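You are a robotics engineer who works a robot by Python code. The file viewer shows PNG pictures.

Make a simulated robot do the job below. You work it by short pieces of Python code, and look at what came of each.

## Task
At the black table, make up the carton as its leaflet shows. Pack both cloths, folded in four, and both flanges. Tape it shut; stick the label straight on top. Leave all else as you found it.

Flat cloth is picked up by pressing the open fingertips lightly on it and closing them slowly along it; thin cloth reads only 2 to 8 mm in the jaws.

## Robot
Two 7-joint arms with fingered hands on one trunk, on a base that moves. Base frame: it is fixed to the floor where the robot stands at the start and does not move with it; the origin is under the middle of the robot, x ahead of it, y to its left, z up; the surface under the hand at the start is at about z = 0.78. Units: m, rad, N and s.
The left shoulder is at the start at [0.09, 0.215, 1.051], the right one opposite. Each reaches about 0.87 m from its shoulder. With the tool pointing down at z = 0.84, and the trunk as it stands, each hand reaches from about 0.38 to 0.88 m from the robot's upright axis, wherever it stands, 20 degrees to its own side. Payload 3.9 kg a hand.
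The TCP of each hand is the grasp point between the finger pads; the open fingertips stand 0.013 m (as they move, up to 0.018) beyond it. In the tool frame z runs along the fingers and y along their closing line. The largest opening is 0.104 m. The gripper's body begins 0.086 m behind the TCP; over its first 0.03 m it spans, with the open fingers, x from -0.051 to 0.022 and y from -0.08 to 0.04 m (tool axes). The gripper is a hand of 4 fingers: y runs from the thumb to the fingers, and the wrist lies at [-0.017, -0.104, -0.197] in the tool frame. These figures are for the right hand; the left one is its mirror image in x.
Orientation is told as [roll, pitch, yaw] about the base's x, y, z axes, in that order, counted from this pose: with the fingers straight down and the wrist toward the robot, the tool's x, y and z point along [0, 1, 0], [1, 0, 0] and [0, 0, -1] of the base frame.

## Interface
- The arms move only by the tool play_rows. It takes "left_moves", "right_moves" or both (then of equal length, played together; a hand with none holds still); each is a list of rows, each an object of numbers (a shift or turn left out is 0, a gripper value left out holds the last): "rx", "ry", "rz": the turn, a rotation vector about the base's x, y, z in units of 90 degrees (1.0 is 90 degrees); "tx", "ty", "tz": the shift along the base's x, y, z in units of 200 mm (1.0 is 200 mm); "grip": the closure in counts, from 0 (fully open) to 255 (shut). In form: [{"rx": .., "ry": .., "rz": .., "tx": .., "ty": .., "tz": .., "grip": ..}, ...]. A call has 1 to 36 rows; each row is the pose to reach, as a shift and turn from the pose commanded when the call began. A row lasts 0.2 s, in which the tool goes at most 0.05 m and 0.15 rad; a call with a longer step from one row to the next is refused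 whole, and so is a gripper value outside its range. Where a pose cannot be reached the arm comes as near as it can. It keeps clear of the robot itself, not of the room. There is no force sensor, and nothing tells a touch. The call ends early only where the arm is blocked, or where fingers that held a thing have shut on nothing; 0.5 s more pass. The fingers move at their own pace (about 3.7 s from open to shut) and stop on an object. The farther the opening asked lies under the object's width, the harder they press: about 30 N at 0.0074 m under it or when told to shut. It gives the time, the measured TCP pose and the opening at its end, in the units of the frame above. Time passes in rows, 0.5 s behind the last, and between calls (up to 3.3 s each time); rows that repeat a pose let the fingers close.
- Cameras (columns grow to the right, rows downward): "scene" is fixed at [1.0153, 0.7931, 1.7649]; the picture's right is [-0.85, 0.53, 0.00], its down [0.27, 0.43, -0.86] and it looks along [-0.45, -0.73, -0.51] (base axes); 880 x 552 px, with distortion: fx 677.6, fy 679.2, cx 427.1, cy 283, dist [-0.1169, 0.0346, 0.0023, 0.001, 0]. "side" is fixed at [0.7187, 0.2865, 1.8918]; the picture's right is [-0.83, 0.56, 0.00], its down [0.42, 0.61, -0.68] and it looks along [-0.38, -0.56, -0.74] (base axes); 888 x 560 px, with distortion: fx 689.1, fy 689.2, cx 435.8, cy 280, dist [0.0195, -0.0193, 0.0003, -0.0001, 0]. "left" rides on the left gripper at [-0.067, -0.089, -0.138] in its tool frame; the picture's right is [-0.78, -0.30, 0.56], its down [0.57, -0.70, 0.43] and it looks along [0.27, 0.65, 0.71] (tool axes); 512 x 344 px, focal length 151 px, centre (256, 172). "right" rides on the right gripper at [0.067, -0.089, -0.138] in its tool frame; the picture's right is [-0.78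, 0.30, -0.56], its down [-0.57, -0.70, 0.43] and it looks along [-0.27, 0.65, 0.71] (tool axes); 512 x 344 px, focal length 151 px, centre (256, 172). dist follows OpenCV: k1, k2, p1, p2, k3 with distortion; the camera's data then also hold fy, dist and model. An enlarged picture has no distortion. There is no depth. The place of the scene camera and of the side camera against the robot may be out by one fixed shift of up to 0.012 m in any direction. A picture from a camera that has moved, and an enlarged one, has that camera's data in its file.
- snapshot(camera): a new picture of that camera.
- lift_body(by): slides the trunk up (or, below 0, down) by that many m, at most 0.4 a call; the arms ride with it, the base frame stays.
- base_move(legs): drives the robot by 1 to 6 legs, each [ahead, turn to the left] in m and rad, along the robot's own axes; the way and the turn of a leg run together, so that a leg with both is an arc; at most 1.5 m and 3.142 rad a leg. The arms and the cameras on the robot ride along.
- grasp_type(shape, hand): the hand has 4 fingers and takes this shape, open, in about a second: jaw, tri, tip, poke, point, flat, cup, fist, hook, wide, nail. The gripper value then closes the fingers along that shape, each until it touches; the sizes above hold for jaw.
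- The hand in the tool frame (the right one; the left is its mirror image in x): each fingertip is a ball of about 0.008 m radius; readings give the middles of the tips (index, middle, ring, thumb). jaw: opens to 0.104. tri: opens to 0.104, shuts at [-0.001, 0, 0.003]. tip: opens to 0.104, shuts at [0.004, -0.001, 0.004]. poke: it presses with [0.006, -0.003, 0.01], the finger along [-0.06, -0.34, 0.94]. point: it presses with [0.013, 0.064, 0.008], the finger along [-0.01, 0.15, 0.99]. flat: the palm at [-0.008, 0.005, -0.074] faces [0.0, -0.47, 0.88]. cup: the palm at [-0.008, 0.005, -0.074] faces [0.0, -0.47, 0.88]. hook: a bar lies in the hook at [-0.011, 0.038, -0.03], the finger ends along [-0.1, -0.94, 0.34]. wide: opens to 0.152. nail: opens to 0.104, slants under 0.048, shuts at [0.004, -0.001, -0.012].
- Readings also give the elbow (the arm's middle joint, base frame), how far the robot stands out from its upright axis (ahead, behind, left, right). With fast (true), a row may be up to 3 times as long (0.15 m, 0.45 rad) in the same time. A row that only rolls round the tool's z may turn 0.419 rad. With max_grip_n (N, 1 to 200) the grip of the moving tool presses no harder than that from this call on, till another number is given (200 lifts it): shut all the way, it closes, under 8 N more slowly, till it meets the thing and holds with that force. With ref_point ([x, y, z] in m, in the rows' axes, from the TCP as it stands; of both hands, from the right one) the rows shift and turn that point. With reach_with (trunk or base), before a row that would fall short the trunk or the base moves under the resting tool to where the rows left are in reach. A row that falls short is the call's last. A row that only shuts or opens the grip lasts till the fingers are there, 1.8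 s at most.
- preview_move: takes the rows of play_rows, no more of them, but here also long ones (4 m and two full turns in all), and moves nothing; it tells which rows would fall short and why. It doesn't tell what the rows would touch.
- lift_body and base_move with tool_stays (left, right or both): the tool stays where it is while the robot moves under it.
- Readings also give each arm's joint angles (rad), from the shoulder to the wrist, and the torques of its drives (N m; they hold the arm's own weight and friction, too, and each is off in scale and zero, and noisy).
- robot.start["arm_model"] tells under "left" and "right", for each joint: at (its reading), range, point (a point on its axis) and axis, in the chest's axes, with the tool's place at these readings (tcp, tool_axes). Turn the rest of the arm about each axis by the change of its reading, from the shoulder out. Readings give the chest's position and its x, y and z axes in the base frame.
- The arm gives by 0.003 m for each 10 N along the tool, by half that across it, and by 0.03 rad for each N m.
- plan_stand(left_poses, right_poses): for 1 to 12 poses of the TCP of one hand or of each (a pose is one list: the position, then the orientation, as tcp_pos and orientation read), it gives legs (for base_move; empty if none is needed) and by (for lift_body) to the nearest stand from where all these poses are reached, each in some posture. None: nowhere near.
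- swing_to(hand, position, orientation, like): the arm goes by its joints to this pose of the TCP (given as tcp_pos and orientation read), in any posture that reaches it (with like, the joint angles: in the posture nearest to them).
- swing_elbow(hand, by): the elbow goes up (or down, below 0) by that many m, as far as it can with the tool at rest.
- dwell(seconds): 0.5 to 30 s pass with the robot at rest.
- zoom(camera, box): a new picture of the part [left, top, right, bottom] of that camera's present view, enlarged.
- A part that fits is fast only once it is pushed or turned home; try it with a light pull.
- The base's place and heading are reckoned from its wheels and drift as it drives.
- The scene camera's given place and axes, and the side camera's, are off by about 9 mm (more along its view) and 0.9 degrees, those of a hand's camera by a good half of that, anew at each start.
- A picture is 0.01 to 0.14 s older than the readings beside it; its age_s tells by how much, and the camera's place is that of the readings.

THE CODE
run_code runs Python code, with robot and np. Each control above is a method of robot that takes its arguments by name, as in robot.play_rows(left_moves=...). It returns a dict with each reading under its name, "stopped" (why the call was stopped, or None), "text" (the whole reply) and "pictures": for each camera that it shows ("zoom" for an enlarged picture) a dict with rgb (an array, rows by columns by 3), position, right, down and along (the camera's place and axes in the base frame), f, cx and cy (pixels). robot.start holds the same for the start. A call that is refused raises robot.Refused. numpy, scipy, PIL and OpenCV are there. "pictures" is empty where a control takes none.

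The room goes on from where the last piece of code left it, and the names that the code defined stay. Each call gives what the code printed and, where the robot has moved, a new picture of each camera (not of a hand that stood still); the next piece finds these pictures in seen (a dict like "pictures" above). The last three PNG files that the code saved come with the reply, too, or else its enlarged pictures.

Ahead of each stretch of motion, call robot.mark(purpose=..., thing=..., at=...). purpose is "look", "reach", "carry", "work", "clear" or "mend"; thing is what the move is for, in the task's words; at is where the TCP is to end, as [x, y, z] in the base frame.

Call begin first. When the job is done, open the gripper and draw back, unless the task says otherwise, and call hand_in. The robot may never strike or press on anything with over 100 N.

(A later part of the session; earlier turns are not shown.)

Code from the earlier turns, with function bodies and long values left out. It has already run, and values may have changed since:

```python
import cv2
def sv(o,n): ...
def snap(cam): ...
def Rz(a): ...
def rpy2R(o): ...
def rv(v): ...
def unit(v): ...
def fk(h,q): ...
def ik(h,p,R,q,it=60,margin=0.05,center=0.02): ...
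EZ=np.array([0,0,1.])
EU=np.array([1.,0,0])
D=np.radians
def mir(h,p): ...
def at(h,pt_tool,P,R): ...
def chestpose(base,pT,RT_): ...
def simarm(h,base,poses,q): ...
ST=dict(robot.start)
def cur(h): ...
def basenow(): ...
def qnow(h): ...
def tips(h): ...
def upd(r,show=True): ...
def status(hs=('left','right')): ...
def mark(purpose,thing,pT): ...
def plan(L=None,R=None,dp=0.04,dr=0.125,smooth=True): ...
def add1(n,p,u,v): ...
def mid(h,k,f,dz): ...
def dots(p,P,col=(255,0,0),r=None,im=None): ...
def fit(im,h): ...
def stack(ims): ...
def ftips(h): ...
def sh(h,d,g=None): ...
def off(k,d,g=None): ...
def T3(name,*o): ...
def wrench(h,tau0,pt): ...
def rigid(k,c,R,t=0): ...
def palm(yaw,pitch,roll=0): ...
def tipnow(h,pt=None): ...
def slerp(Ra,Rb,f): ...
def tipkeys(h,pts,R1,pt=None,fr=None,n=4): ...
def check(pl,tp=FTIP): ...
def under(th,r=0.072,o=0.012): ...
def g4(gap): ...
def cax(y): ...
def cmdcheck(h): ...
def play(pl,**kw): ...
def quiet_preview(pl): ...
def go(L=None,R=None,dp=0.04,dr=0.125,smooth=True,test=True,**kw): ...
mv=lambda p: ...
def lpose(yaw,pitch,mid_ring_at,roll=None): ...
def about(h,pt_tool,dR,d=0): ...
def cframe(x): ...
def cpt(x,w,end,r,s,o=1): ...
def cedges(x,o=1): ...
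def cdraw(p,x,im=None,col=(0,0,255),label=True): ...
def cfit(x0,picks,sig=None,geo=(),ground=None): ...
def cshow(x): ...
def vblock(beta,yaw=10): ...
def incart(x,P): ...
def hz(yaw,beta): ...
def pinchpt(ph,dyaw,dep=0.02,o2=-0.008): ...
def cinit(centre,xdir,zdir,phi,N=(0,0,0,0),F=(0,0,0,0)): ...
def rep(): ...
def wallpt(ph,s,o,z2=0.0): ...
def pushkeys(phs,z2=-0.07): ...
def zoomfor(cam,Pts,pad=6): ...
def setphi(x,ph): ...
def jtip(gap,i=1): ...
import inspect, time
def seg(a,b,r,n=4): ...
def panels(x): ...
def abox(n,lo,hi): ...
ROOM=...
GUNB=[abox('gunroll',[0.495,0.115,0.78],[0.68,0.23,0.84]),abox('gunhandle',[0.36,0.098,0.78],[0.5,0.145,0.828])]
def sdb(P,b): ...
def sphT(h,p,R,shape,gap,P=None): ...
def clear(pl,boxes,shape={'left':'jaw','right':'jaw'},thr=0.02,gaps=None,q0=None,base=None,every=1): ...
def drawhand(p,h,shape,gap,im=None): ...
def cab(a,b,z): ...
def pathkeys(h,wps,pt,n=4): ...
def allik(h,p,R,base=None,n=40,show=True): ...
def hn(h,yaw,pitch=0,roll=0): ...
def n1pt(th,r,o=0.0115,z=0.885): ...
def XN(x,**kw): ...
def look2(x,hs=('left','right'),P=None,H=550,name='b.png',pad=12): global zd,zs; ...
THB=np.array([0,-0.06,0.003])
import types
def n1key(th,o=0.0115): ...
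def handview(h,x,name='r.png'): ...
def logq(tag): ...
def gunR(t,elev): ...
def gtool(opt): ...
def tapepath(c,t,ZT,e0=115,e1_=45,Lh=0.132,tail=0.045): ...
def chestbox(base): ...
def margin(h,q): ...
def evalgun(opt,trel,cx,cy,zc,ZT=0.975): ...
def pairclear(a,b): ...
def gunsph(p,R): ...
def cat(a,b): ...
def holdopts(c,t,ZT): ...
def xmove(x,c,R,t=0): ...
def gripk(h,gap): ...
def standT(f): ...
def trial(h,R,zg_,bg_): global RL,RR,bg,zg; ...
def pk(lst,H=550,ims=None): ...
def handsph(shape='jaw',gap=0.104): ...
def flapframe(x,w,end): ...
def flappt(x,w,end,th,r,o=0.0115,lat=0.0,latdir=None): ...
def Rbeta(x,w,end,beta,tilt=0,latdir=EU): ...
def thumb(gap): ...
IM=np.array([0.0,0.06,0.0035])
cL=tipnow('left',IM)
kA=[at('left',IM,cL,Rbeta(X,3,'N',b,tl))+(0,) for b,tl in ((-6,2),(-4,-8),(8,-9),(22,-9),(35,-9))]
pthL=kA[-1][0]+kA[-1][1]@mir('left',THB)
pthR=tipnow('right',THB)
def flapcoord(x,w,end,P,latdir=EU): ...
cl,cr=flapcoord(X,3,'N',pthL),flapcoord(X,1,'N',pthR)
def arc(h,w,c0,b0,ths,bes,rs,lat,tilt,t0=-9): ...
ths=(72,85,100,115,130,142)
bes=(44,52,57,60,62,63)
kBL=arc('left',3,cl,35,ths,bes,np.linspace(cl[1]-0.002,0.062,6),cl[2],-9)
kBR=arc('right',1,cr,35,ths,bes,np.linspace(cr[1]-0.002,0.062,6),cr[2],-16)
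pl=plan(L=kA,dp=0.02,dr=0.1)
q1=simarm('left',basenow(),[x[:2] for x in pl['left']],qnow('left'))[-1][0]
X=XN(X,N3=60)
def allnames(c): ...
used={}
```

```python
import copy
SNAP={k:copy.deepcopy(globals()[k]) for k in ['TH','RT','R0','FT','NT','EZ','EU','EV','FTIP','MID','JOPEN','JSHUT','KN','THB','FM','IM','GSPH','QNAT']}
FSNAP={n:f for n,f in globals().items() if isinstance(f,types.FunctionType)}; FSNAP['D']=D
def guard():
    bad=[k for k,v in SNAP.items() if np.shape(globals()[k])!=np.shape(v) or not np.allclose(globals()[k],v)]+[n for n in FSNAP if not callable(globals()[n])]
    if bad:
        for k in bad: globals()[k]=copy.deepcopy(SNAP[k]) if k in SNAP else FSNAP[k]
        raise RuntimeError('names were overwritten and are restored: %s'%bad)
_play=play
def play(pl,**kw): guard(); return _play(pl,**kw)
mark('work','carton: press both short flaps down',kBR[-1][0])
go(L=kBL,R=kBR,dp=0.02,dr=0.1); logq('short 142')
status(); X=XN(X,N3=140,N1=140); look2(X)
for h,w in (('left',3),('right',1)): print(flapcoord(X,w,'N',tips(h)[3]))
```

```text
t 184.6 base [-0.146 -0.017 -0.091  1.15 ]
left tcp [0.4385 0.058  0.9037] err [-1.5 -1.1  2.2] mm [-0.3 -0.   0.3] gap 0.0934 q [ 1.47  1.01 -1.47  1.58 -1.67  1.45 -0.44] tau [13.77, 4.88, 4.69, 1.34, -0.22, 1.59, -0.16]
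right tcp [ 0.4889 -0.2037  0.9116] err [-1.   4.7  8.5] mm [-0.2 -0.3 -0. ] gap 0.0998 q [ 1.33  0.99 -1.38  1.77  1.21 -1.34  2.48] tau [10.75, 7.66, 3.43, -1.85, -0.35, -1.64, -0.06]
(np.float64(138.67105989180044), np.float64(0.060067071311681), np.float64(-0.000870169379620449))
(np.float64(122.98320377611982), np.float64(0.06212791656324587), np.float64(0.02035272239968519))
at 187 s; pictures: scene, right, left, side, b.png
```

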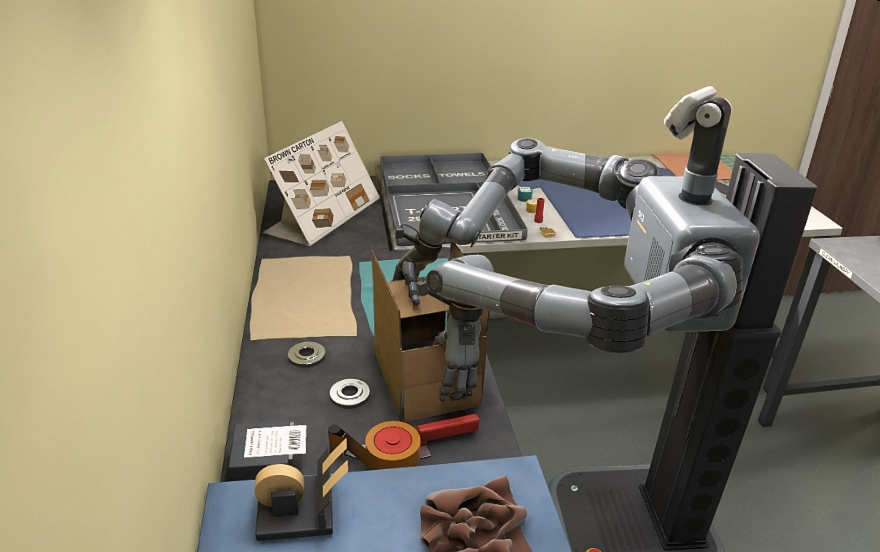

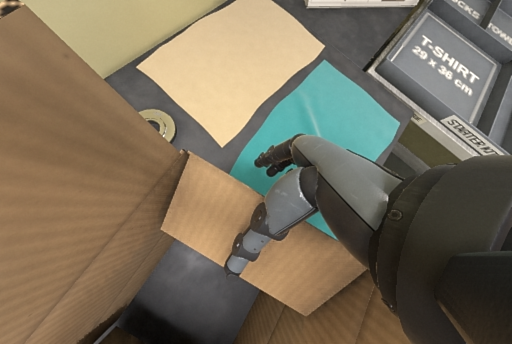

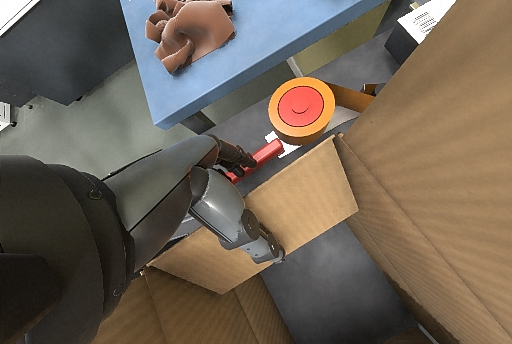

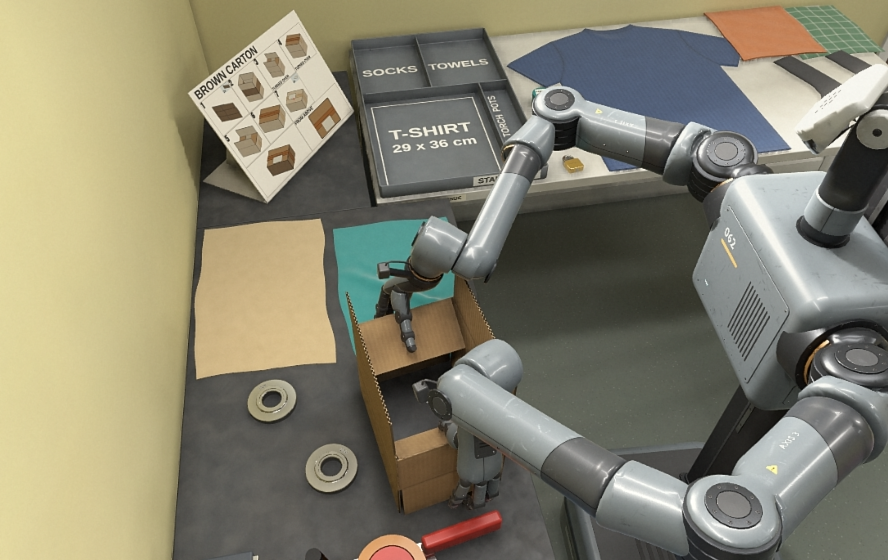

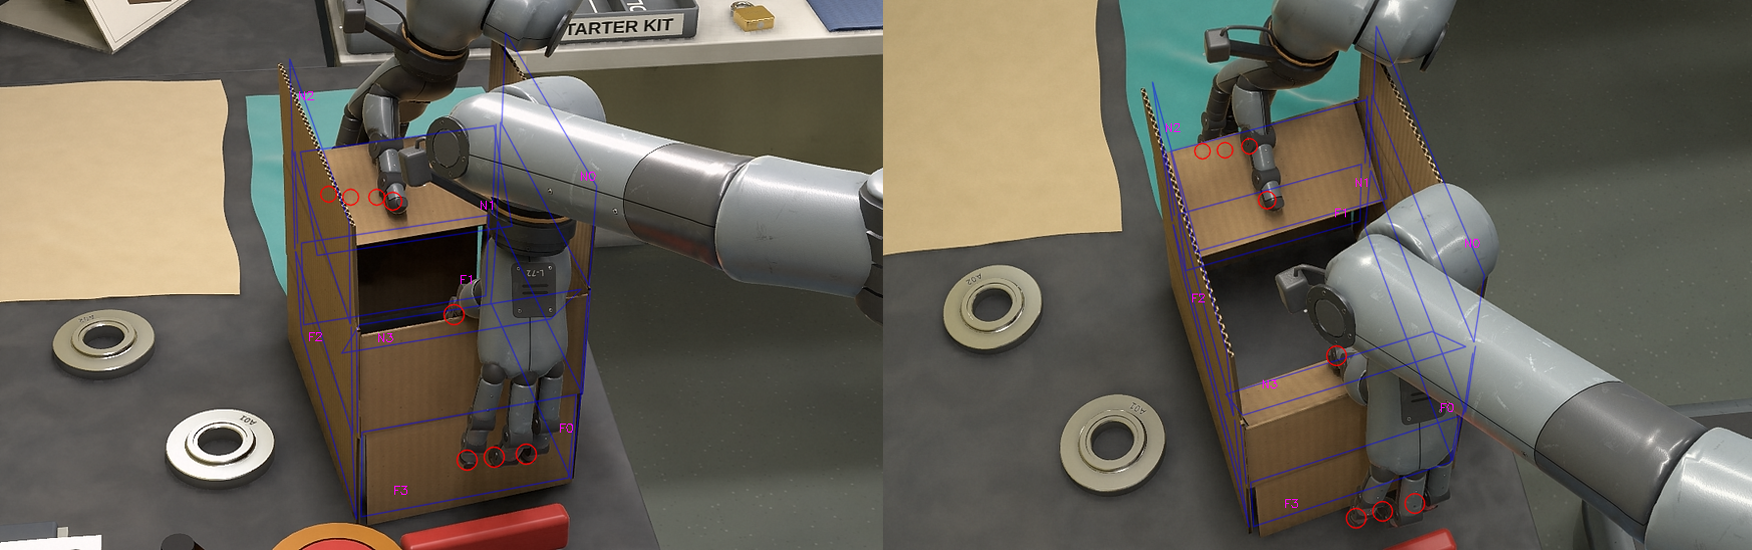

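```python
pl_=snap('left'); pr_=snap('right')
picks=pk([(279,65,(2,'N',1,0,0.5)),(355,226,(2,'N',1,1,0.5)),(361,334,(3,'N',0,0,1)),(367,523,(3,'F',1,0,1)),(290,345,(2,'F',1,0,1)),
 (1143,89,(2,'N',1,0,0.5)),(1233,358,(2,'N',1,1,0.5)),(1172,152,(1,'N',0,1,1)),(1355,101,(1,'N',0,0,1)),(1383,201,(1,'N',1,0,1)),(1203,252,(1,'N',1,1,1)),(1240,391,(3,'N',1,0,1)),(1246,424,(3,'N',0,0,1))])
picks+=[(pr_,187,152,(1,'N',0,1,1)),(pr_,160,229,(1,'N',1,1,1)),(pr_,306,316,(1,'N',1,0,1)),(pr_,366,270,(1,'N',0,0,1)),(pl_,333,137,(3,'N',0,0,1)),(pl_,358,210,(3,'N',1,0,1)),(pl_,219,294,(3,'N',1,1,1)),(pl_,149,264,(3,'N',0,1,1))]
SIGUP=np.r_[0.1,0.1,0.003,[0.5]*3,0.1,[0.5]*4,[0.02]*4]
X2=cfit(X,picks,sig=SIGUP)
for h,w in (('left',3),('right',1)): print(flapcoord(X2,w,'N',tips(h)[3]),ST[h+'_fingertips'][3])
a=zoomfor('side',np.array([tips('right')[3]+[0.05,0.03,-0.02],tips('right')[3]+[-0.05,-0.1,0.1]]),pad=5)
b=zoomfor('scene',np.array([tips('right')[3]+[0.05,0.03,-0.02],tips('right')[3]+[-0.05,-0.1,0.1]]),pad=5)
sv(np.hstack([fit(a['rgb'],550),fit(b['rgb'],550)]),'a.png')
```

```text
res [ 2.3  2.   4.8  0.7  7.7  1.6  1.2 14.5  0.8  0.5 18.5 15.6  3.6  5.   4.3  2.8  7.6  3.7  2.4  2.7  4.2]
centre [ 0.4497 -0.0754  0.9182] x [ 0.1347 -0.9909  0.0039] z [0.0021 0.0042 1.    ] phi 92.0 N [ -0.2 131.5  -0.6 136.6] F [ 2.3 -0.   0.   1.8]
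(np.float64(136.0922264459849), np.float64(0.05979160532569715), np.float64(0.0001112252909678258)) [0.0013, -0.0612, 0.0013]
(np.float64(121.8921829629309), np.float64(0.05980388544719728), np.float64(0.013472457976778287)) [-0.0001, -0.07, -0.0029]
at 191 s; pictures: a.png
```

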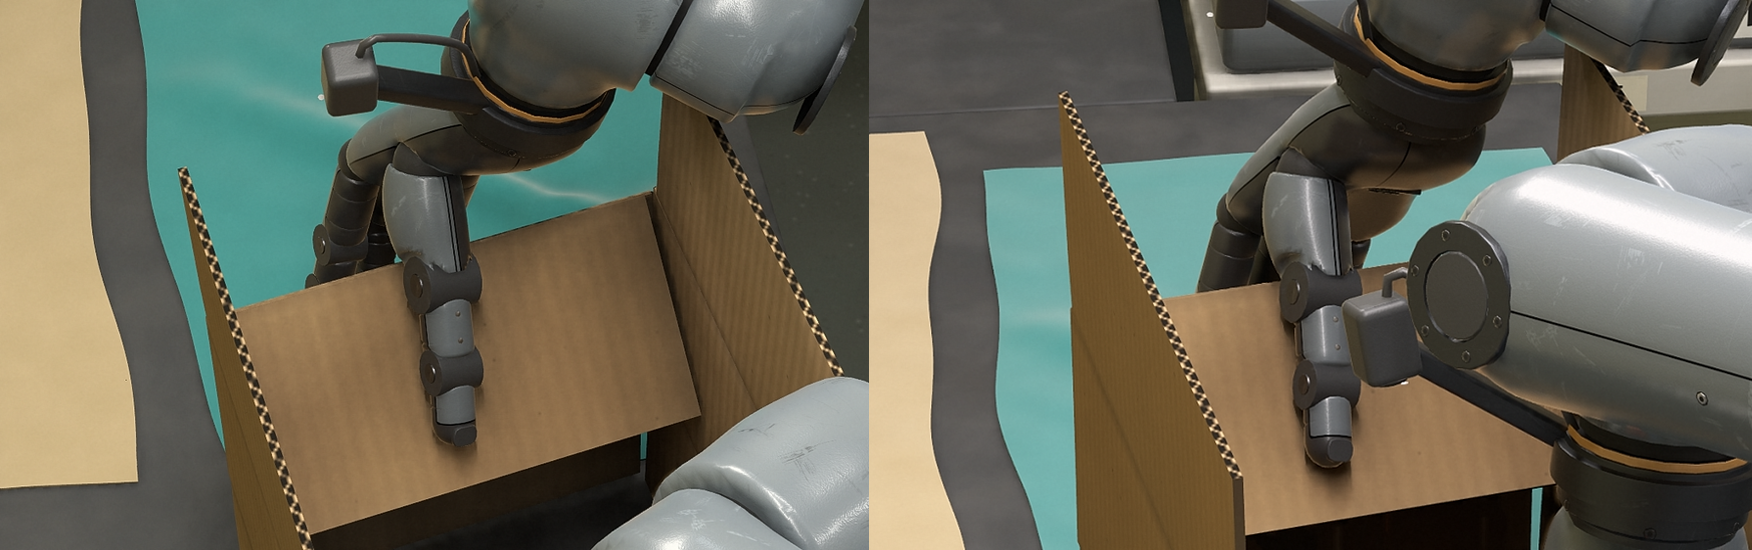

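```python
picks2=[p for i,p in enumerate(picks) if i not in (7,10,11)]
X2=cfit(X,picks2,sig=SIGUP); X=X2.copy(); X[2]=0.9205
def hingerot(h,w,deg,relief=0.0,k=None):
    H,nin,up,d=flapframe(X,w,'N'); k=cur(h) if k is None else k
    return rigid(k,H,rv(np.cross(up,nin)*D(deg)),(up*0.8+nin*0.6)*relief)
kl=[hingerot('left',3,a,r) for a,r in ((4,0.001),(9,0.001))]; kr=[hingerot('right',1,a,r) for a,r in ((7,0.005),(15,0.007))]
pl=plan(L=kl,R=kr,dp=0.02,dr=0.08)
clear(pl,[b for b in panels(X) if b[0] not in('N1','N3')]+ROOM+GUNB,thr=0.025)
print(quiet_preview(pl).split('\n')[0])
```

```text
res [2.4 0.8 3.8 1.  3.5 3.6 0.4 4.  2.6 1.2 5.2 3.5 2.2 6.3 2.  1.1 1.4 4.4]
centre [ 0.4516 -0.0736  0.9192] x [ 0.1385 -0.9903 -0.0052] z [ 0.0091 -0.004   1.    ] phi 92.5 N [ -0.2 131.7   1.  138.3] F [ 2.3 -0.   0.5  2.8]
left rows 5 ikerr 0.0000 qend [ 1.57  0.94 -1.59  1.52 -1.66  1.55 -0.45] elbow [0.2258 0.3079 1.2136] wrist [0.3993 0.0438 1.0668]
right rows 5 ikerr 0.0000 qend [ 1.36  0.93 -1.44  1.76  1.04 -1.51  2.51] elbow [ 0.1555 -0.4178  1.1626] wrist [ 0.4234 -0.1942  1.0663]
0 l.arm-N0 14 | l.th-W3 3 | r.arm-N0 5 | r.th-W1 2
1 l.arm-N0 13 | l.th-W3 4 | r.arm-N0 4 | r.th-W1 5
2 l.arm-N0 12 | l.th-W3 4 | r.arm-N0 3 | r.th-W1 6
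3 l.arm-N0 12 | l.th-W3 4 | r.arm-N0 3 | r.th-W1 7
4 l.arm-N0 12 | l.cam-N2 25 | l.th-W3 4 | r.arm-N0 3 | r.th-W1 8
every row is in reach
at 193 s; pictures: scene, right, side
```

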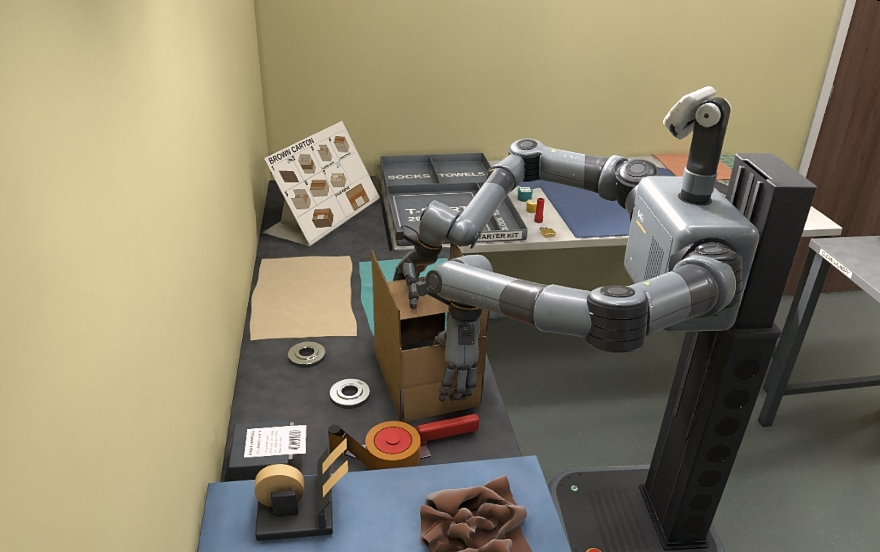

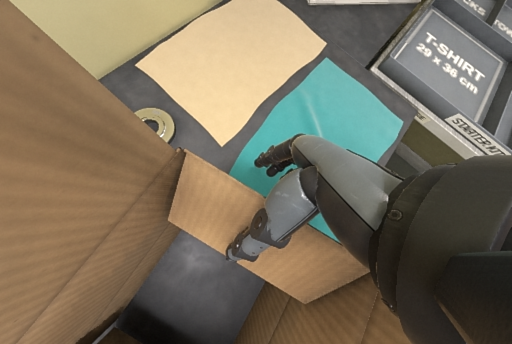

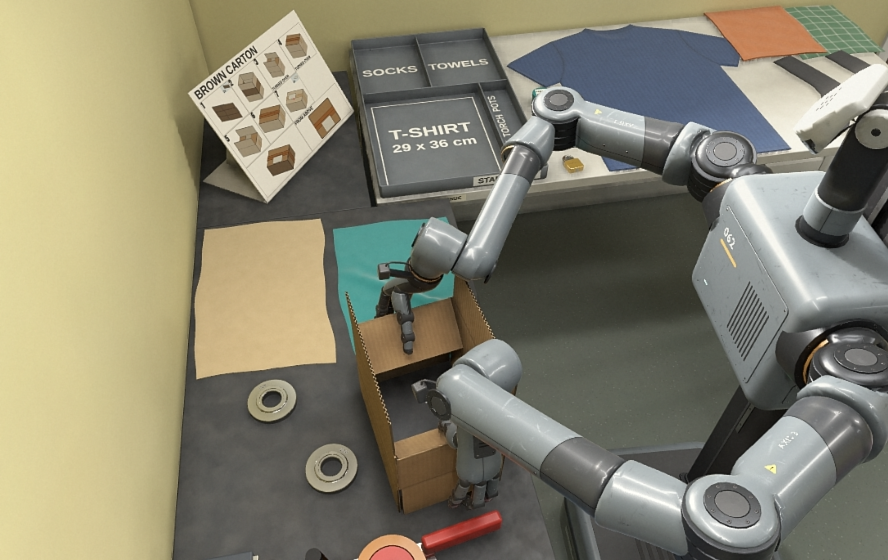

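```python
upd(robot.dwell(seconds=0.5)); status()
for h,w in (('left',3),('right',1)): print(flapcoord(X,w,'N',tips(h)[3]),ST[h+'_fingertips'][3])
pr_=snap('right'); im=dots(pr_,tips('right'),r=0.008,im=cdraw(pr_,XN(X,N1=135))); sv(cv2.resize(im,None,fx=2,fy=2,interpolation=cv2.INTER_CUBIC),'r.png')
c_=cpt(X,0,'N',1,1)
a=zoomfor('side',np.array([c_+[0.06,0.05,-0.04],c_+[-0.05,-0.05,0.05]]),pad=5)
b=zoomfor('scene',np.array([c_+[0.06,0.05,-0.04],c_+[-0.05,-0.05,0.05]]),pad=5)
sv(np.hstack([fit(cdraw(a,X),500),fit(cdraw(b,X),500)]),'a.png')
```

```text
t 195.7 base [-0.146 -0.018 -0.093  1.15 ]
left tcp [0.4387 0.0584 0.9033] err [-1.2 -0.7  1.8] mm [-0.1  0.1  0.3] gap 0.0889 q [ 1.47  1.01 -1.47  1.58 -1.67  1.46 -0.44] tau [14.32, 5.34, 5.37, -0.07, -0.22, 1.51, -0.12]
right tcp [ 0.4879 -0.2049  0.9076] err [-2.   3.5  4.5] mm [-0.1 -0.2  0.2] gap 0.092 q [ 1.32  1.   -1.38  1.78  1.2  -1.33  2.48] tau [13.2, 7.0, 6.08, -1.81, -1.19, -0.61, 0.02]
(np.float64(141.24268340112684), np.float64(0.06110021457206663), np.float64(0.00013313399893918657)) [-0.0002, -0.0569, 0.0013]
(np.float64(140.431724102127), np.float64(0.055543589264255074), np.float64(0.013690828120542798)) [0.0014, -0.0571, 0.0007]
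at 198 s; pictures: scene, side, r.png, a.png
```

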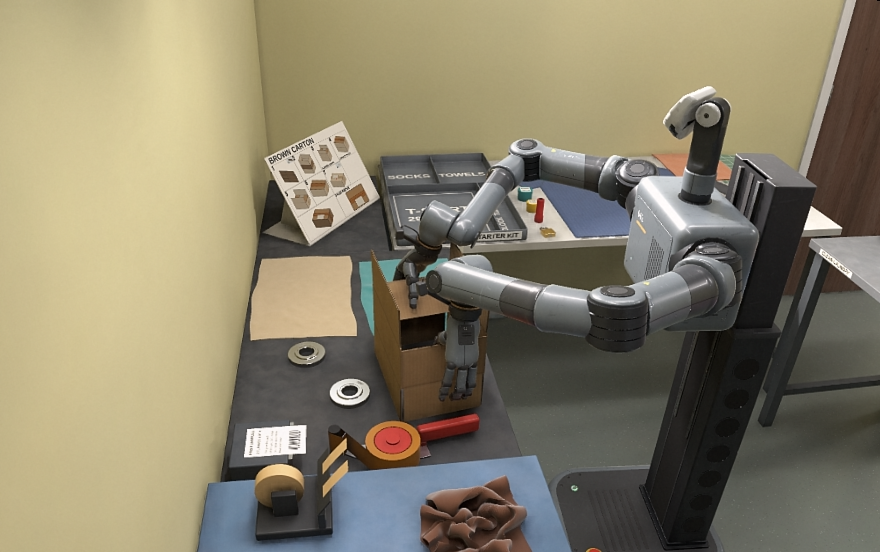

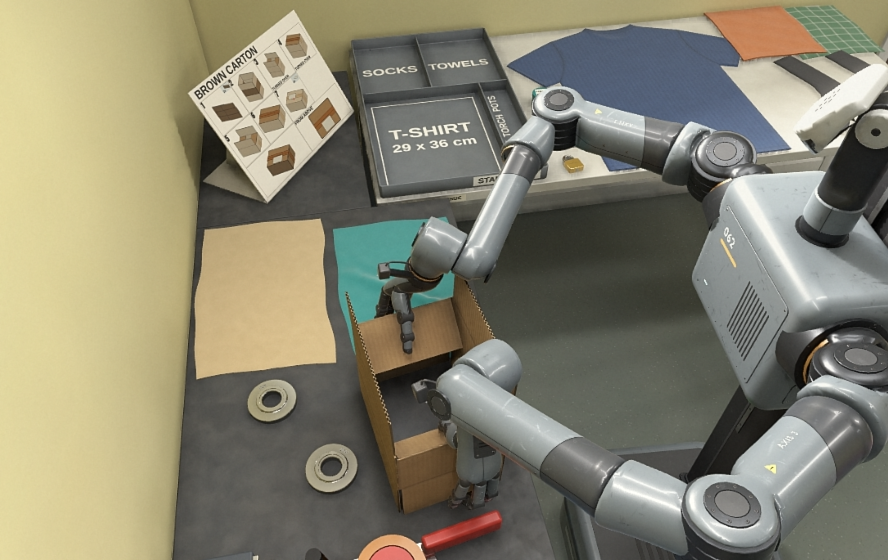

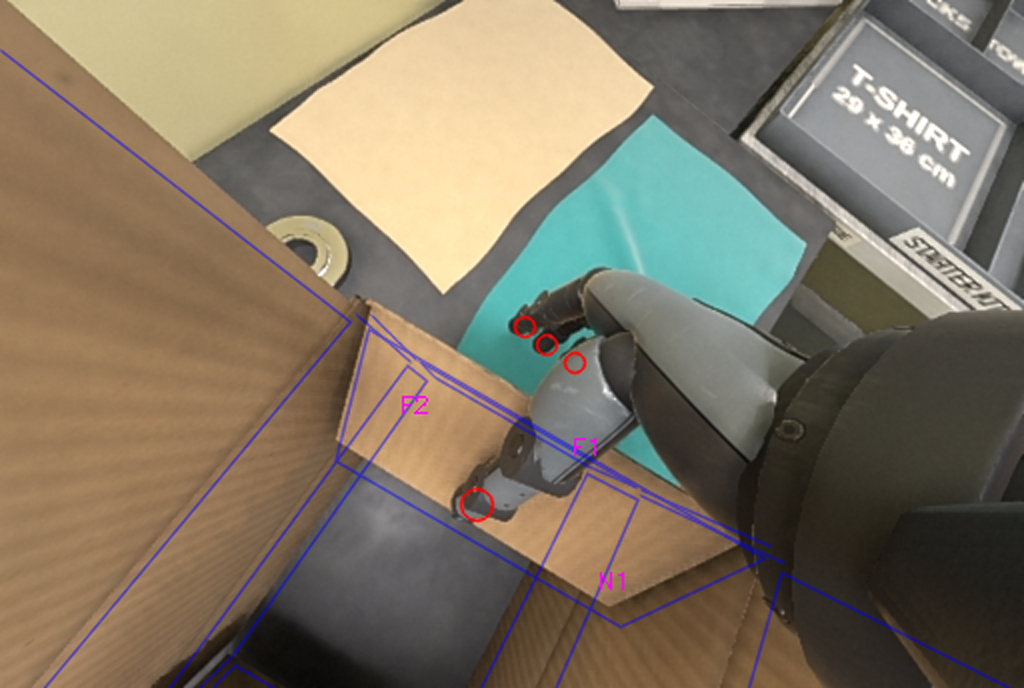

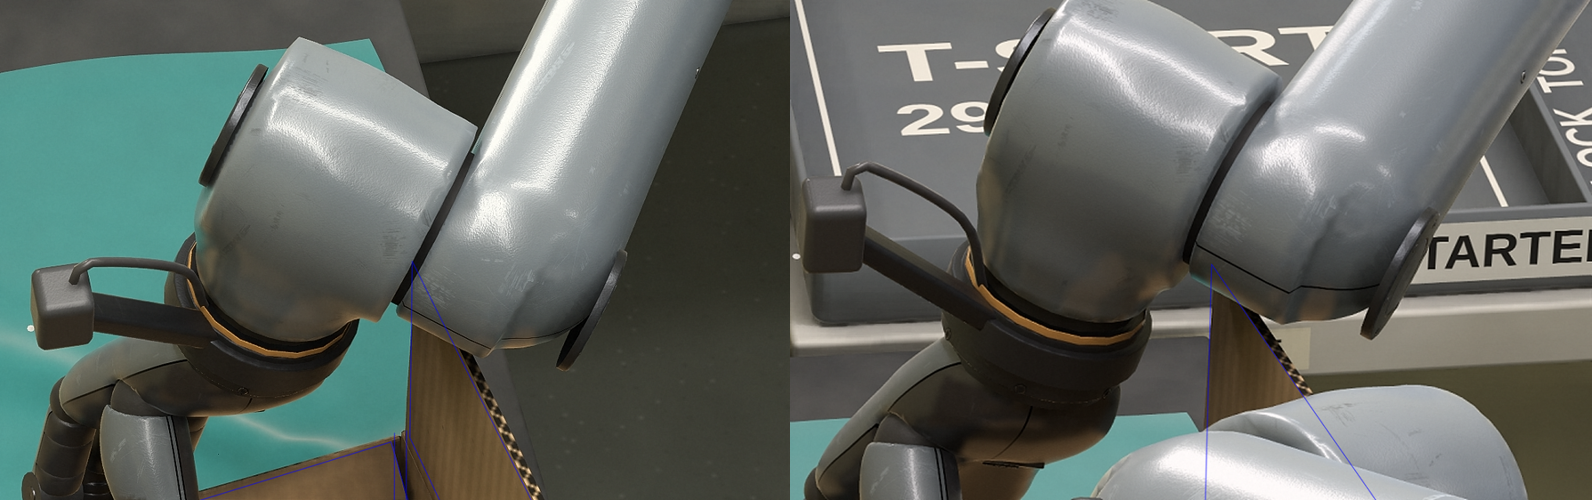

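```python
def armaxes(h,q,base):
    _,_,P,A=fk(h,q); return P@Rz(base[2]).T+np.array([base[0],base[1],base[3]]),A@Rz(base[2]).T
def armsph(h,P,A):
    s=1 if h=='right' else -1
    j6=P[6]+A[6]*((P[5]-P[6])@A[6]); a6=A[5]*s
    return j6,a6
ims=[]
for h in ('right','left'):
    P_,A_=armaxes(h,qnow(h),basenow()); print(h); print(P_); print(A_)
    j6=P_[6]+A_[6]*((P_[5]-P_[6])@A_[6]); print('j6',j6,'off',(P_[5]-j6)@A_[5], 'fore',(P_[4]-j6)@A_[5],'elb',(P_[3]-j6)@A_[5])
    z=zoomfor('side',P_[2:],pad=40); im=np.ascontiguousarray(np.asarray(z['rgb']).astype('uint8'))
    for p in P_[2:]: im=dots(z,p,r=0.004,im=im,col=(255,0,0))
    for k in np.arange(-0.1,0.101,0.02): im=dots(z,j6+A_[5]*k,r=0.002,im=im,col=(0,255,0) if k>0.001 else (255,255,0))
    for k in np.arange(-0.1,0.101,0.02): im=dots(z,P_[3]+A_[3]*k,r=0.002,im=im,col=(0,255,0) if k>0.001 else (255,255,0))
    ims.append(fit(im,550))
sv(np.hstack(ims),'a.png')
```

```text
right
[[-0.0905 -0.1768  1.1496]
 [-0.0767 -0.2433  1.1644]
 [-0.0179 -0.3071  1.1652]
 [ 0.1408 -0.4361  1.1616]
 [ 0.2272 -0.3665  1.1398]
 [ 0.4089 -0.2119  1.1154]
 [ 0.4252 -0.2195  1.0635]]
[[-0.0892 -0.9511  0.2957]
 [-0.2708 -0.2625 -0.9261]
 [ 0.6777 -0.7352  0.0103]
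 [ 0.1355  0.1385  0.981 ]
 [ 0.5702  0.7989 -0.1915]
 [ 0.8048 -0.4964  0.3254]
 [ 0.2971 -0.1377 -0.9449]]
j6 [ 0.4089 -0.2119  1.1154] off -4.761518560185284e-05 fore -0.06156040434496175 elb -0.08943446221383815
left
[[-0.0618  0.1289  1.1496]
 [-0.0355  0.1908  1.1671]
 [ 0.0348  0.2407  1.1773]
 [ 0.2162  0.3335  1.1954]
 [ 0.3037  0.2642  1.1777]
 [ 0.3882  0.0473  1.1199]
 [ 0.3953  0.0576  1.0663]]
[[-0.0892 -0.9512 -0.2954]
 [ 0.0765 -0.3022  0.9502]
 [-0.8101 -0.5745 -0.1175]
 [-0.0183  0.2249 -0.9742]
 [-0.5802  0.7911  0.1935]
 [ 0.8121  0.5439  0.2111]
 [-0.1272 -0.188   0.9739]]
j6 [0.3883 0.0473 1.1199] off -6.7721705192604e-05 fore 0.06150956198595946 elb 0.03184947811232484
at 202 s; pictures: a.png
```

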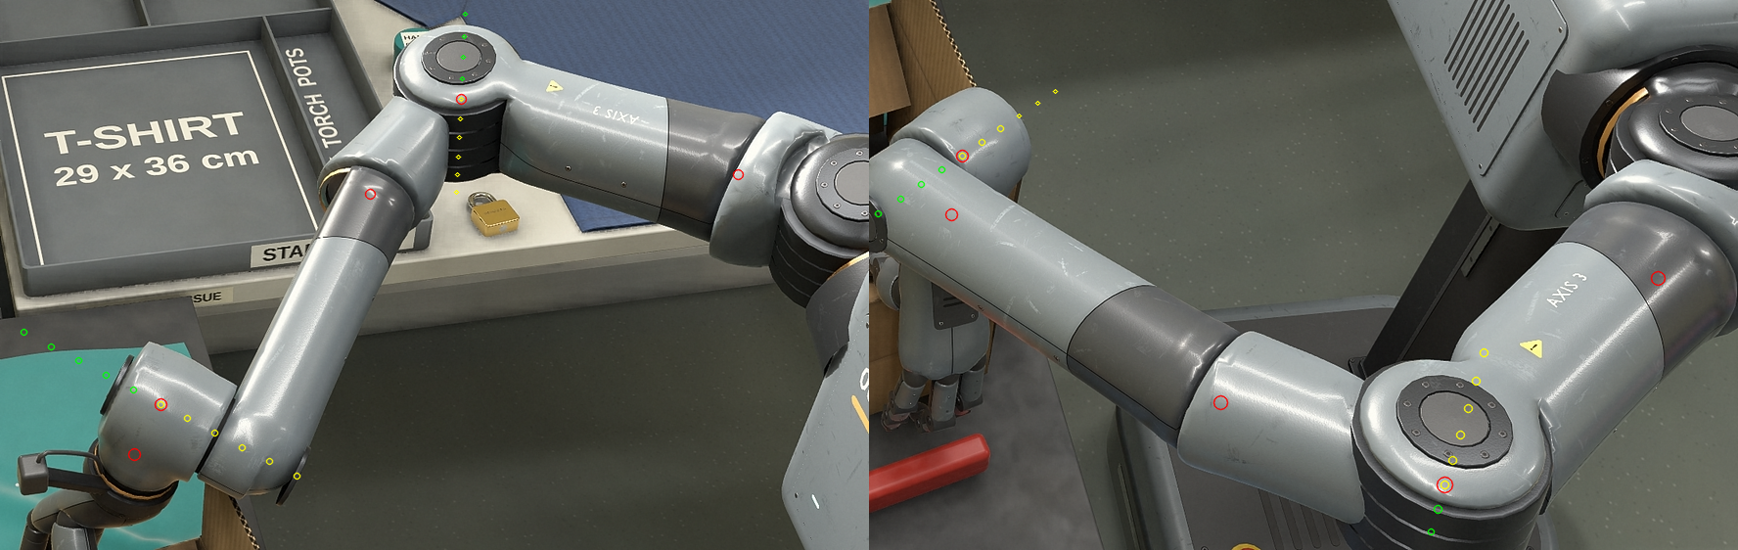

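```python
def simarm(h,base,poses,q):
    res=[]; s=-1 if h=='right' else 1
    for p,R in poses:
        pc,Rc=chestpose(base,p,R); q,ep,er,P=ik(h,pc,Rc,q,it=30); A=fk(h,q)[3]
        P=np.vstack([P,P[5]+A[5]*s*0.0615,P[3]+A[3]*0.02,P[3]-A[3]*0.02])
        res.append((q,ep,er,P@Rz(base[2]).T+np.array([base[0],base[1],base[3]])))
    return res
def sphT(h,p,R,shape,gap,P=None):
    S,N=handsph(shape,gap); C_=mir(h,S[:,:3])@R.T+p; r=S[:,3]
    if P is not None:
        A=np.array(seg(P[8],P[9],0.045,2)+seg(P[3],P[4],0.042,3)+seg(P[4],P[7],[0.033,0.031],8)+[np.r_[P[7]+unit(P[7]-P[5])*0.005,0.038]]+seg(P[5],P[6],0.043,2)+seg(P[2],P[3],0.05,4)); C_=np.vstack([C_,A[:,:3]]); r=np.r_[r,A[:,3]]; N=N+['arm']*len(A)
    return C_,r,N
ths=(125,105,85,68); bes=(62,61,60,60)
kl=[at('left',THB,flappt(X,3,'N',t,0.062,lat=0.0,latdir=EU),Rbeta(X,3,'N',b,-9))+(0,) for t,b in zip(ths,bes)]
kr=[at('right',THB,flappt(X,1,'N',t,0.062,lat=0.016,latdir=EU),Rbeta(X,1,'N',b,tl))+(0,) for t,b,tl in zip(ths,bes,(-14,-11,-8,-6))]
clear({'left':kl,'right':kr},lambda i:panels(XN(X,N1=ths[i],N3=ths[i]))+ROOM,thr=0.015)
mark('clear','carton: short flaps',kr[-1][0])
go(L=kl,R=kr,dp=0.025,dr=0.1)
status(); X=XN(X,N3=88,N1=88); look2(X); pl_=handview('left',X,'l.png'); pr_=handview('right',X)
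```

```text
left rows 4 ikerr 0.0000 qend [ 1.59  1.08 -1.46  1.59 -1.54  1.52 -0.45] elbow [0.2063 0.3394 1.231 ] wrist [0.3951 0.0604 1.1391]
right rows 4 ikerr 0.0000 qend [ 1.47  0.93 -1.31  1.58  1.52 -1.53  2.25] elbow [ 0.1596 -0.4104  1.1943] wrist [ 0.4589 -0.2191  1.1392]
0 l.arm-N0 13 | l.th-N3 1 | r.arm-N0 11 | r.th-N1 1
1 l.th-N3 2 | r.th-N1 2
2 l.th-N3 2 | r.th-N1 2
3 l.th-N3 2 | r.th-N1 2
t 203.8 base [-0.144 -0.018 -0.091  1.151]
left tcp [0.4387 0.0552 0.9754] err [ 0.2  0.7 -0.1] mm [0.2 0.3 0.3] gap 0.0938 q [ 1.54  1.07 -1.4   1.59 -1.57  1.56 -0.45] tau [16.89, 2.98, 9.06, 0.94, 0.4, 0.58, -0.2]
right tcp [ 0.4877 -0.1964  0.9761] err [-0.8  1.5  2.3] mm [-0.1 -0.1 -0. ] gap 0.099 q [ 1.46  0.93 -1.29  1.6   1.5  -1.54  2.26] tau [18.97, 5.51, 10.3, -0.3, -1.15, 0.1, 0.01]
at 204 s; pictures: scene, right, left, side, b.png, l.png, r.png
```

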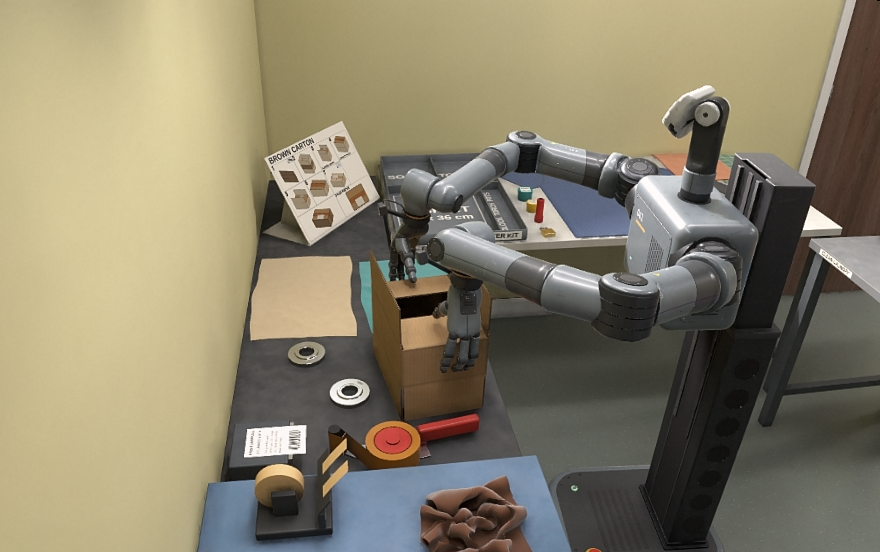

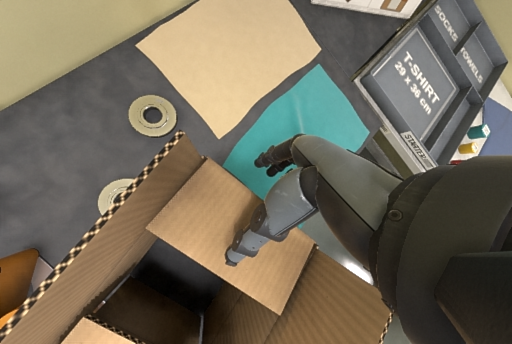

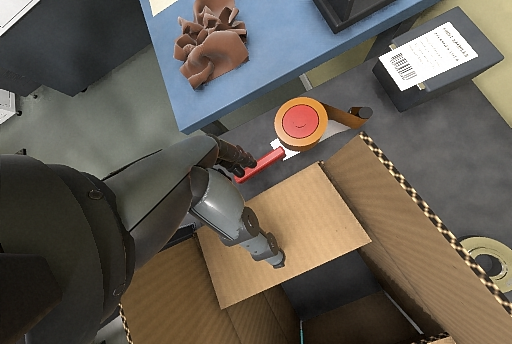

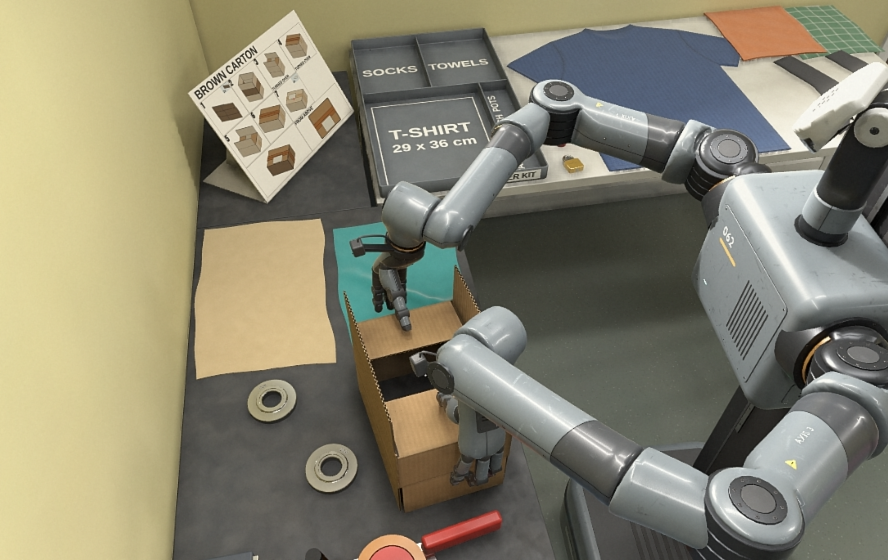

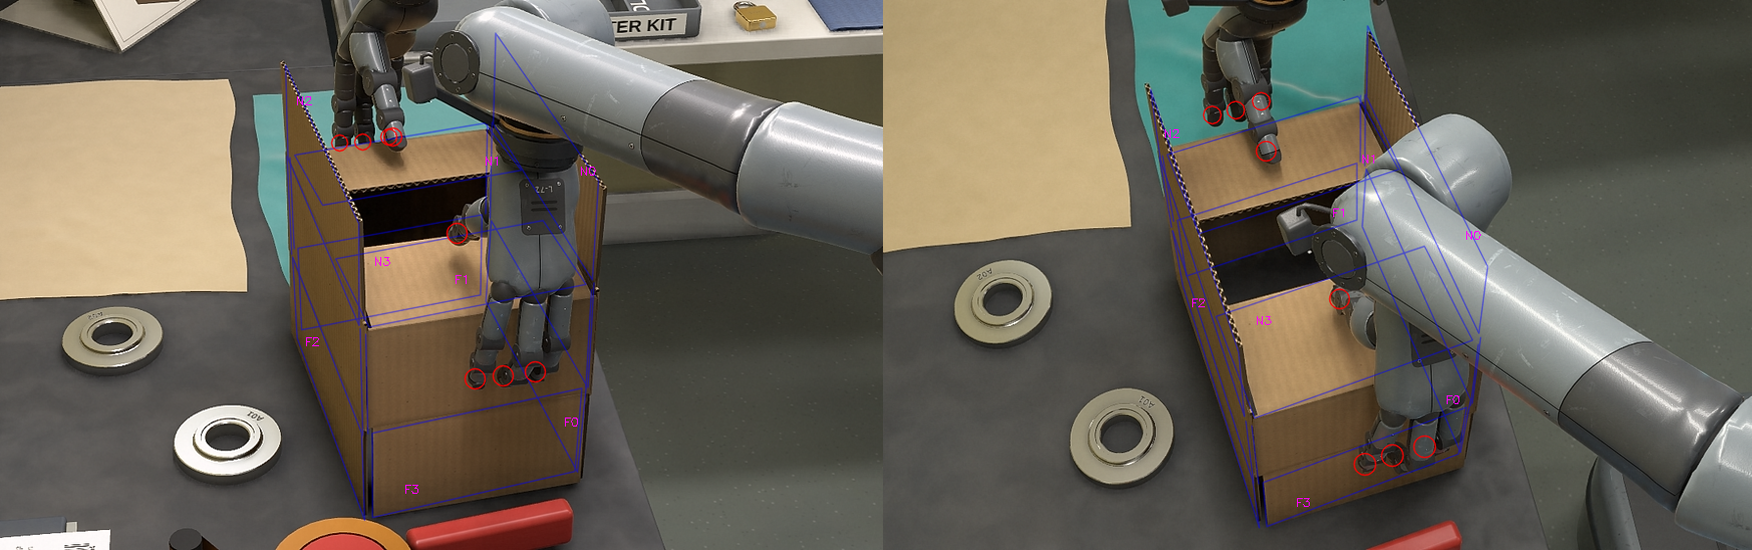

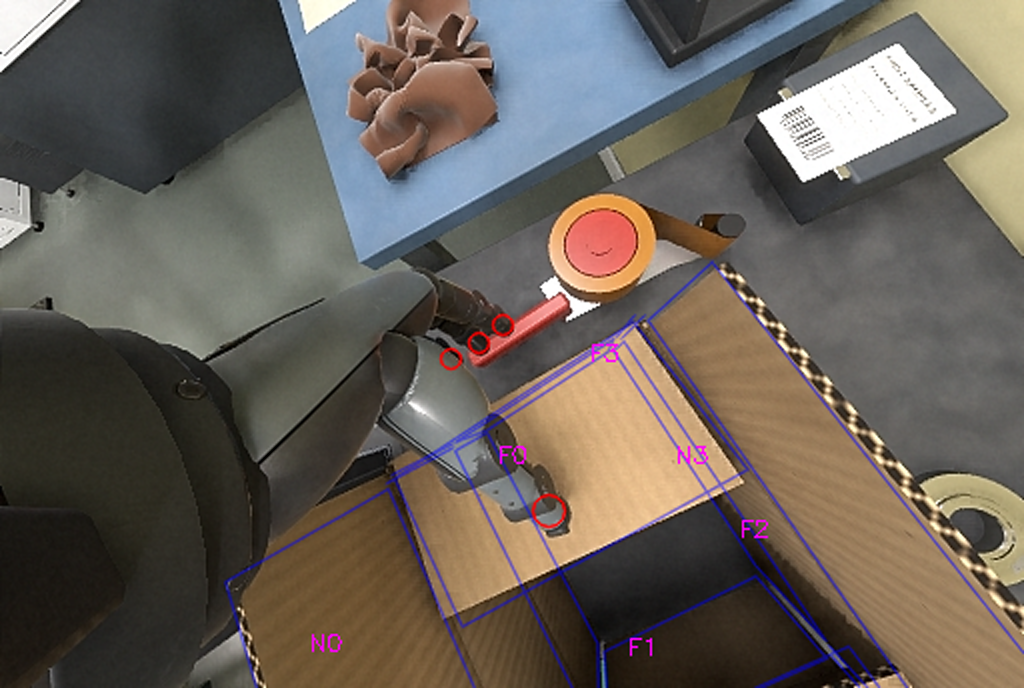

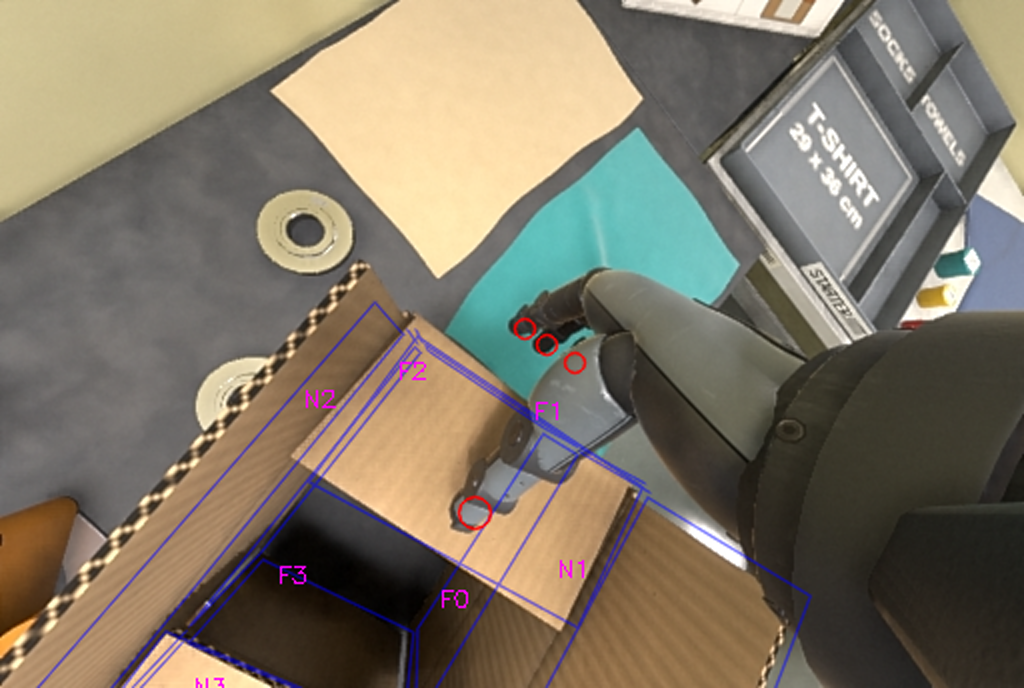

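```python
def pk2(p,lst,k=2): return [(p,(u+0.5)/k-0.5,(v+0.5)/k-0.5,key) for u,v,key in lst]
picks=pk([(284,64,(2,'N',1,0,0.5)),(361,219,(2,'N',1,1,0.5)),(604,185,(0,'N',1,0,0.5)),(369,329,(3,'N',0,0,1)),(374,516,(3,'F',1,0,1)),(586,476,(3,'F',1,1,1)),
 (1148,85,(2,'N',1,0,0.5)),(1241,345,(2,'N',1,1,0.5)),(1370,28,(0,'N',1,1,0.5)),(1202,221,(1,'N',1,1,1)),(1256,415,(3,'N',0,0,1)),(1228,309,(3,'N',1,0,1)),(1267,525,(3,'F',1,0,1))])
picks+=pk2(pl_,[(641,326,(3,'N',0,0,1)),(743,482,(3,'N',1,0,1)),(446,617,(3,'N',1,1,1)),(393,467,(3,'N',0,1,1)),(724,267,(2,'N',1,1,0.5)),(236,584,(0,'N',1,0,0.5))])
picks+=pk2(pr_,[(413,314,(1,'N',0,1,1)),(293,457,(1,'N',1,1,1)),(561,628,(1,'N',1,0,1)),(634,490,(1,'N',0,0,1)),(362,265,(2,'N',1,0,0.5)),(785,612,(0,'N',1,1,0.5)),(168,632,(3,'N',1,0,1))])
X2=cfit(X,picks,sig=SIGUP)
for h,w in (('left',3),('right',1)): print(flapcoord(X2,w,'N',tips(h)[3]))
```

```text
res [ 0.5  1.6  1.3  5.4  0.4  7.6  1.5  1.4  2.8 14.5  1.8  6.7  1.1  2.3  0.3  2.   2.   2.3  4.1  4.9  4.2  6.1  0.9  4.6  3.3  2.6]
centre [ 0.4512 -0.0727  0.9198] x [ 0.1506 -0.9886 -0.0072] z [ 0.0069 -0.0062  1.    ] phi 89.1 N [-1.9 80.7  0.3 86.2] F [ 2.3 -0.   0.5  1.5]
(np.float64(65.94172722708014), np.float64(0.0627038915928728), np.float64(0.004637870123109371))
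(np.float64(64.58401893425571), np.float64(0.06512506987611212), np.float64(0.011699789837350599))
at 204 s; pictures: none, as the robot has not moved
```

```python
X=X2.copy(); X[2]=0.9205
tl=-rv(X[3:6])[:,0]; wl=rv(X[3:6])[:,1]; print(tl,wl)
ALG=0.1285-0.083
def longkey(h,th,o=0.0115,dz=0.0,beta=60):
    w,ws,s,tilt=(0,3,1,-12) if h=='left' else (2,1,-1,-5)
    return (flappt(X,w,'N',th,0.067-0.011*max(th,0)/90,o,lat=s*ALG,latdir=tl)+EZ*dz,Rbeta(X,ws,'N',beta,tilt),0)
KS={}
for h in ('left','right'):
    p0=tipnow(h,THB); a=longkey(h,0,0.024); top=1.088
    KS[h]=pathkeys(h,[(np.r_[(p0*0.7+a[0]*0.3)[:2],top-0.008],a[1],0),(np.r_[(p0*0.08+a[0]*0.92)[:2],top],a[1],0),a],THB)
pl=plan(L=KS['left'],R=KS['right'],dp=0.03)
clear(pl,panels(X)+ROOM+GUNB,thr=0.015)
qq={h:simarm(h,basenow(),[x[:2] for x in pl[h]],qnow(h))[-1][0] for h in pl}
ths=(0,12,25,45,65,88)
KF={h:[at(h,THB,*longkey(h,t)[:2])+(0,) for t in ths] for h in pl}
clear(KF,lambda i:panels(XN(X,N0=ths[i],N2=ths[i],N1=90,N3=90))+ROOM,q0=qq,thr=0.015)
print(quiet_preview(plan(L=KS['left']+KF['left'],R=KS['right']+KF['right'],dp=0.03)).split('\n')[0])
```

```text
[-0.1506  0.9886  0.0072] [ 0.9886  0.1507 -0.0059]
left rows 9 ikerr 0.0000 qend [ 1.79  1.12 -1.52  1.96 -1.45  1.53 -0.15] elbow [0.1925 0.3375 1.2783] wrist [0.2785 0.0161 1.1742]
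right rows 9 ikerr 0.0000 qend [ 1.67  0.47 -1.4   0.8   1.62 -1.56  2.01] elbow [ 0.2124 -0.2759  1.2103] wrist [ 0.5534 -0.1748  1.1757]
7 l.th-N0 10 | r.th-N2 11
8 l.f0-W0 15 | l.th-N0 11 | l.f0-W3 14 | l.f0-N3 15 | r.f2-W1 13 | r.f2-N1 15 | r.th-N2 9
left rows 6 ikerr 0.0000 qend [ 1.72  1.04 -1.63  1.72 -1.53  1.4  -0.32] elbow [0.2103 0.323  1.255 ] wrist [0.357  0.0285 1.1201]
right rows 6 ikerr 0.0000 qend [ 1.58  0.83 -1.47  1.49  1.6  -1.45  2.32] elbow [ 0.1793 -0.3795  1.2111] wrist [ 0.4742 -0.1865  1.1226]
0 l.f1-W0 14 | l.th-N0 1 | l.f1-W3 13 | r.f1-W1 12 | r.f1-N1 15 | r.f1-W2 13 | r.th-N2 -4
1 l.f1-W0 14 | l.th-N0 1 | l.f1-W3 11 | l.f1-N3 13 | r.f1-W1 11 | r.f1-N1 13 | r.th-N2 0
2 l.f2-W0 15 | l.th-N0 1 | l.f1-W3 10 | l.f1-N3 13 | r.f1-W1 10 | r.f1-N1 13 | r.f0-W2 13 | r.th-N2 1
3 l.th-N0 2 | l.f0-W3 9 | l.f0-N3 13 | r.f0-W1 9 | r.f0-N1 13 | r.th-N2 1
4 l.th-N0 2 | l.f0-W3 10 | r.f0-W1 10 | r.th-N2 2
5 l.th-N0 2 | l.f0-W3 10 | l.th-N3 7 | r.f0-W1 10 | r.th-N1 7 | r.th-N2 2
every row is in reach
at 204 s; pictures: scene, side
```

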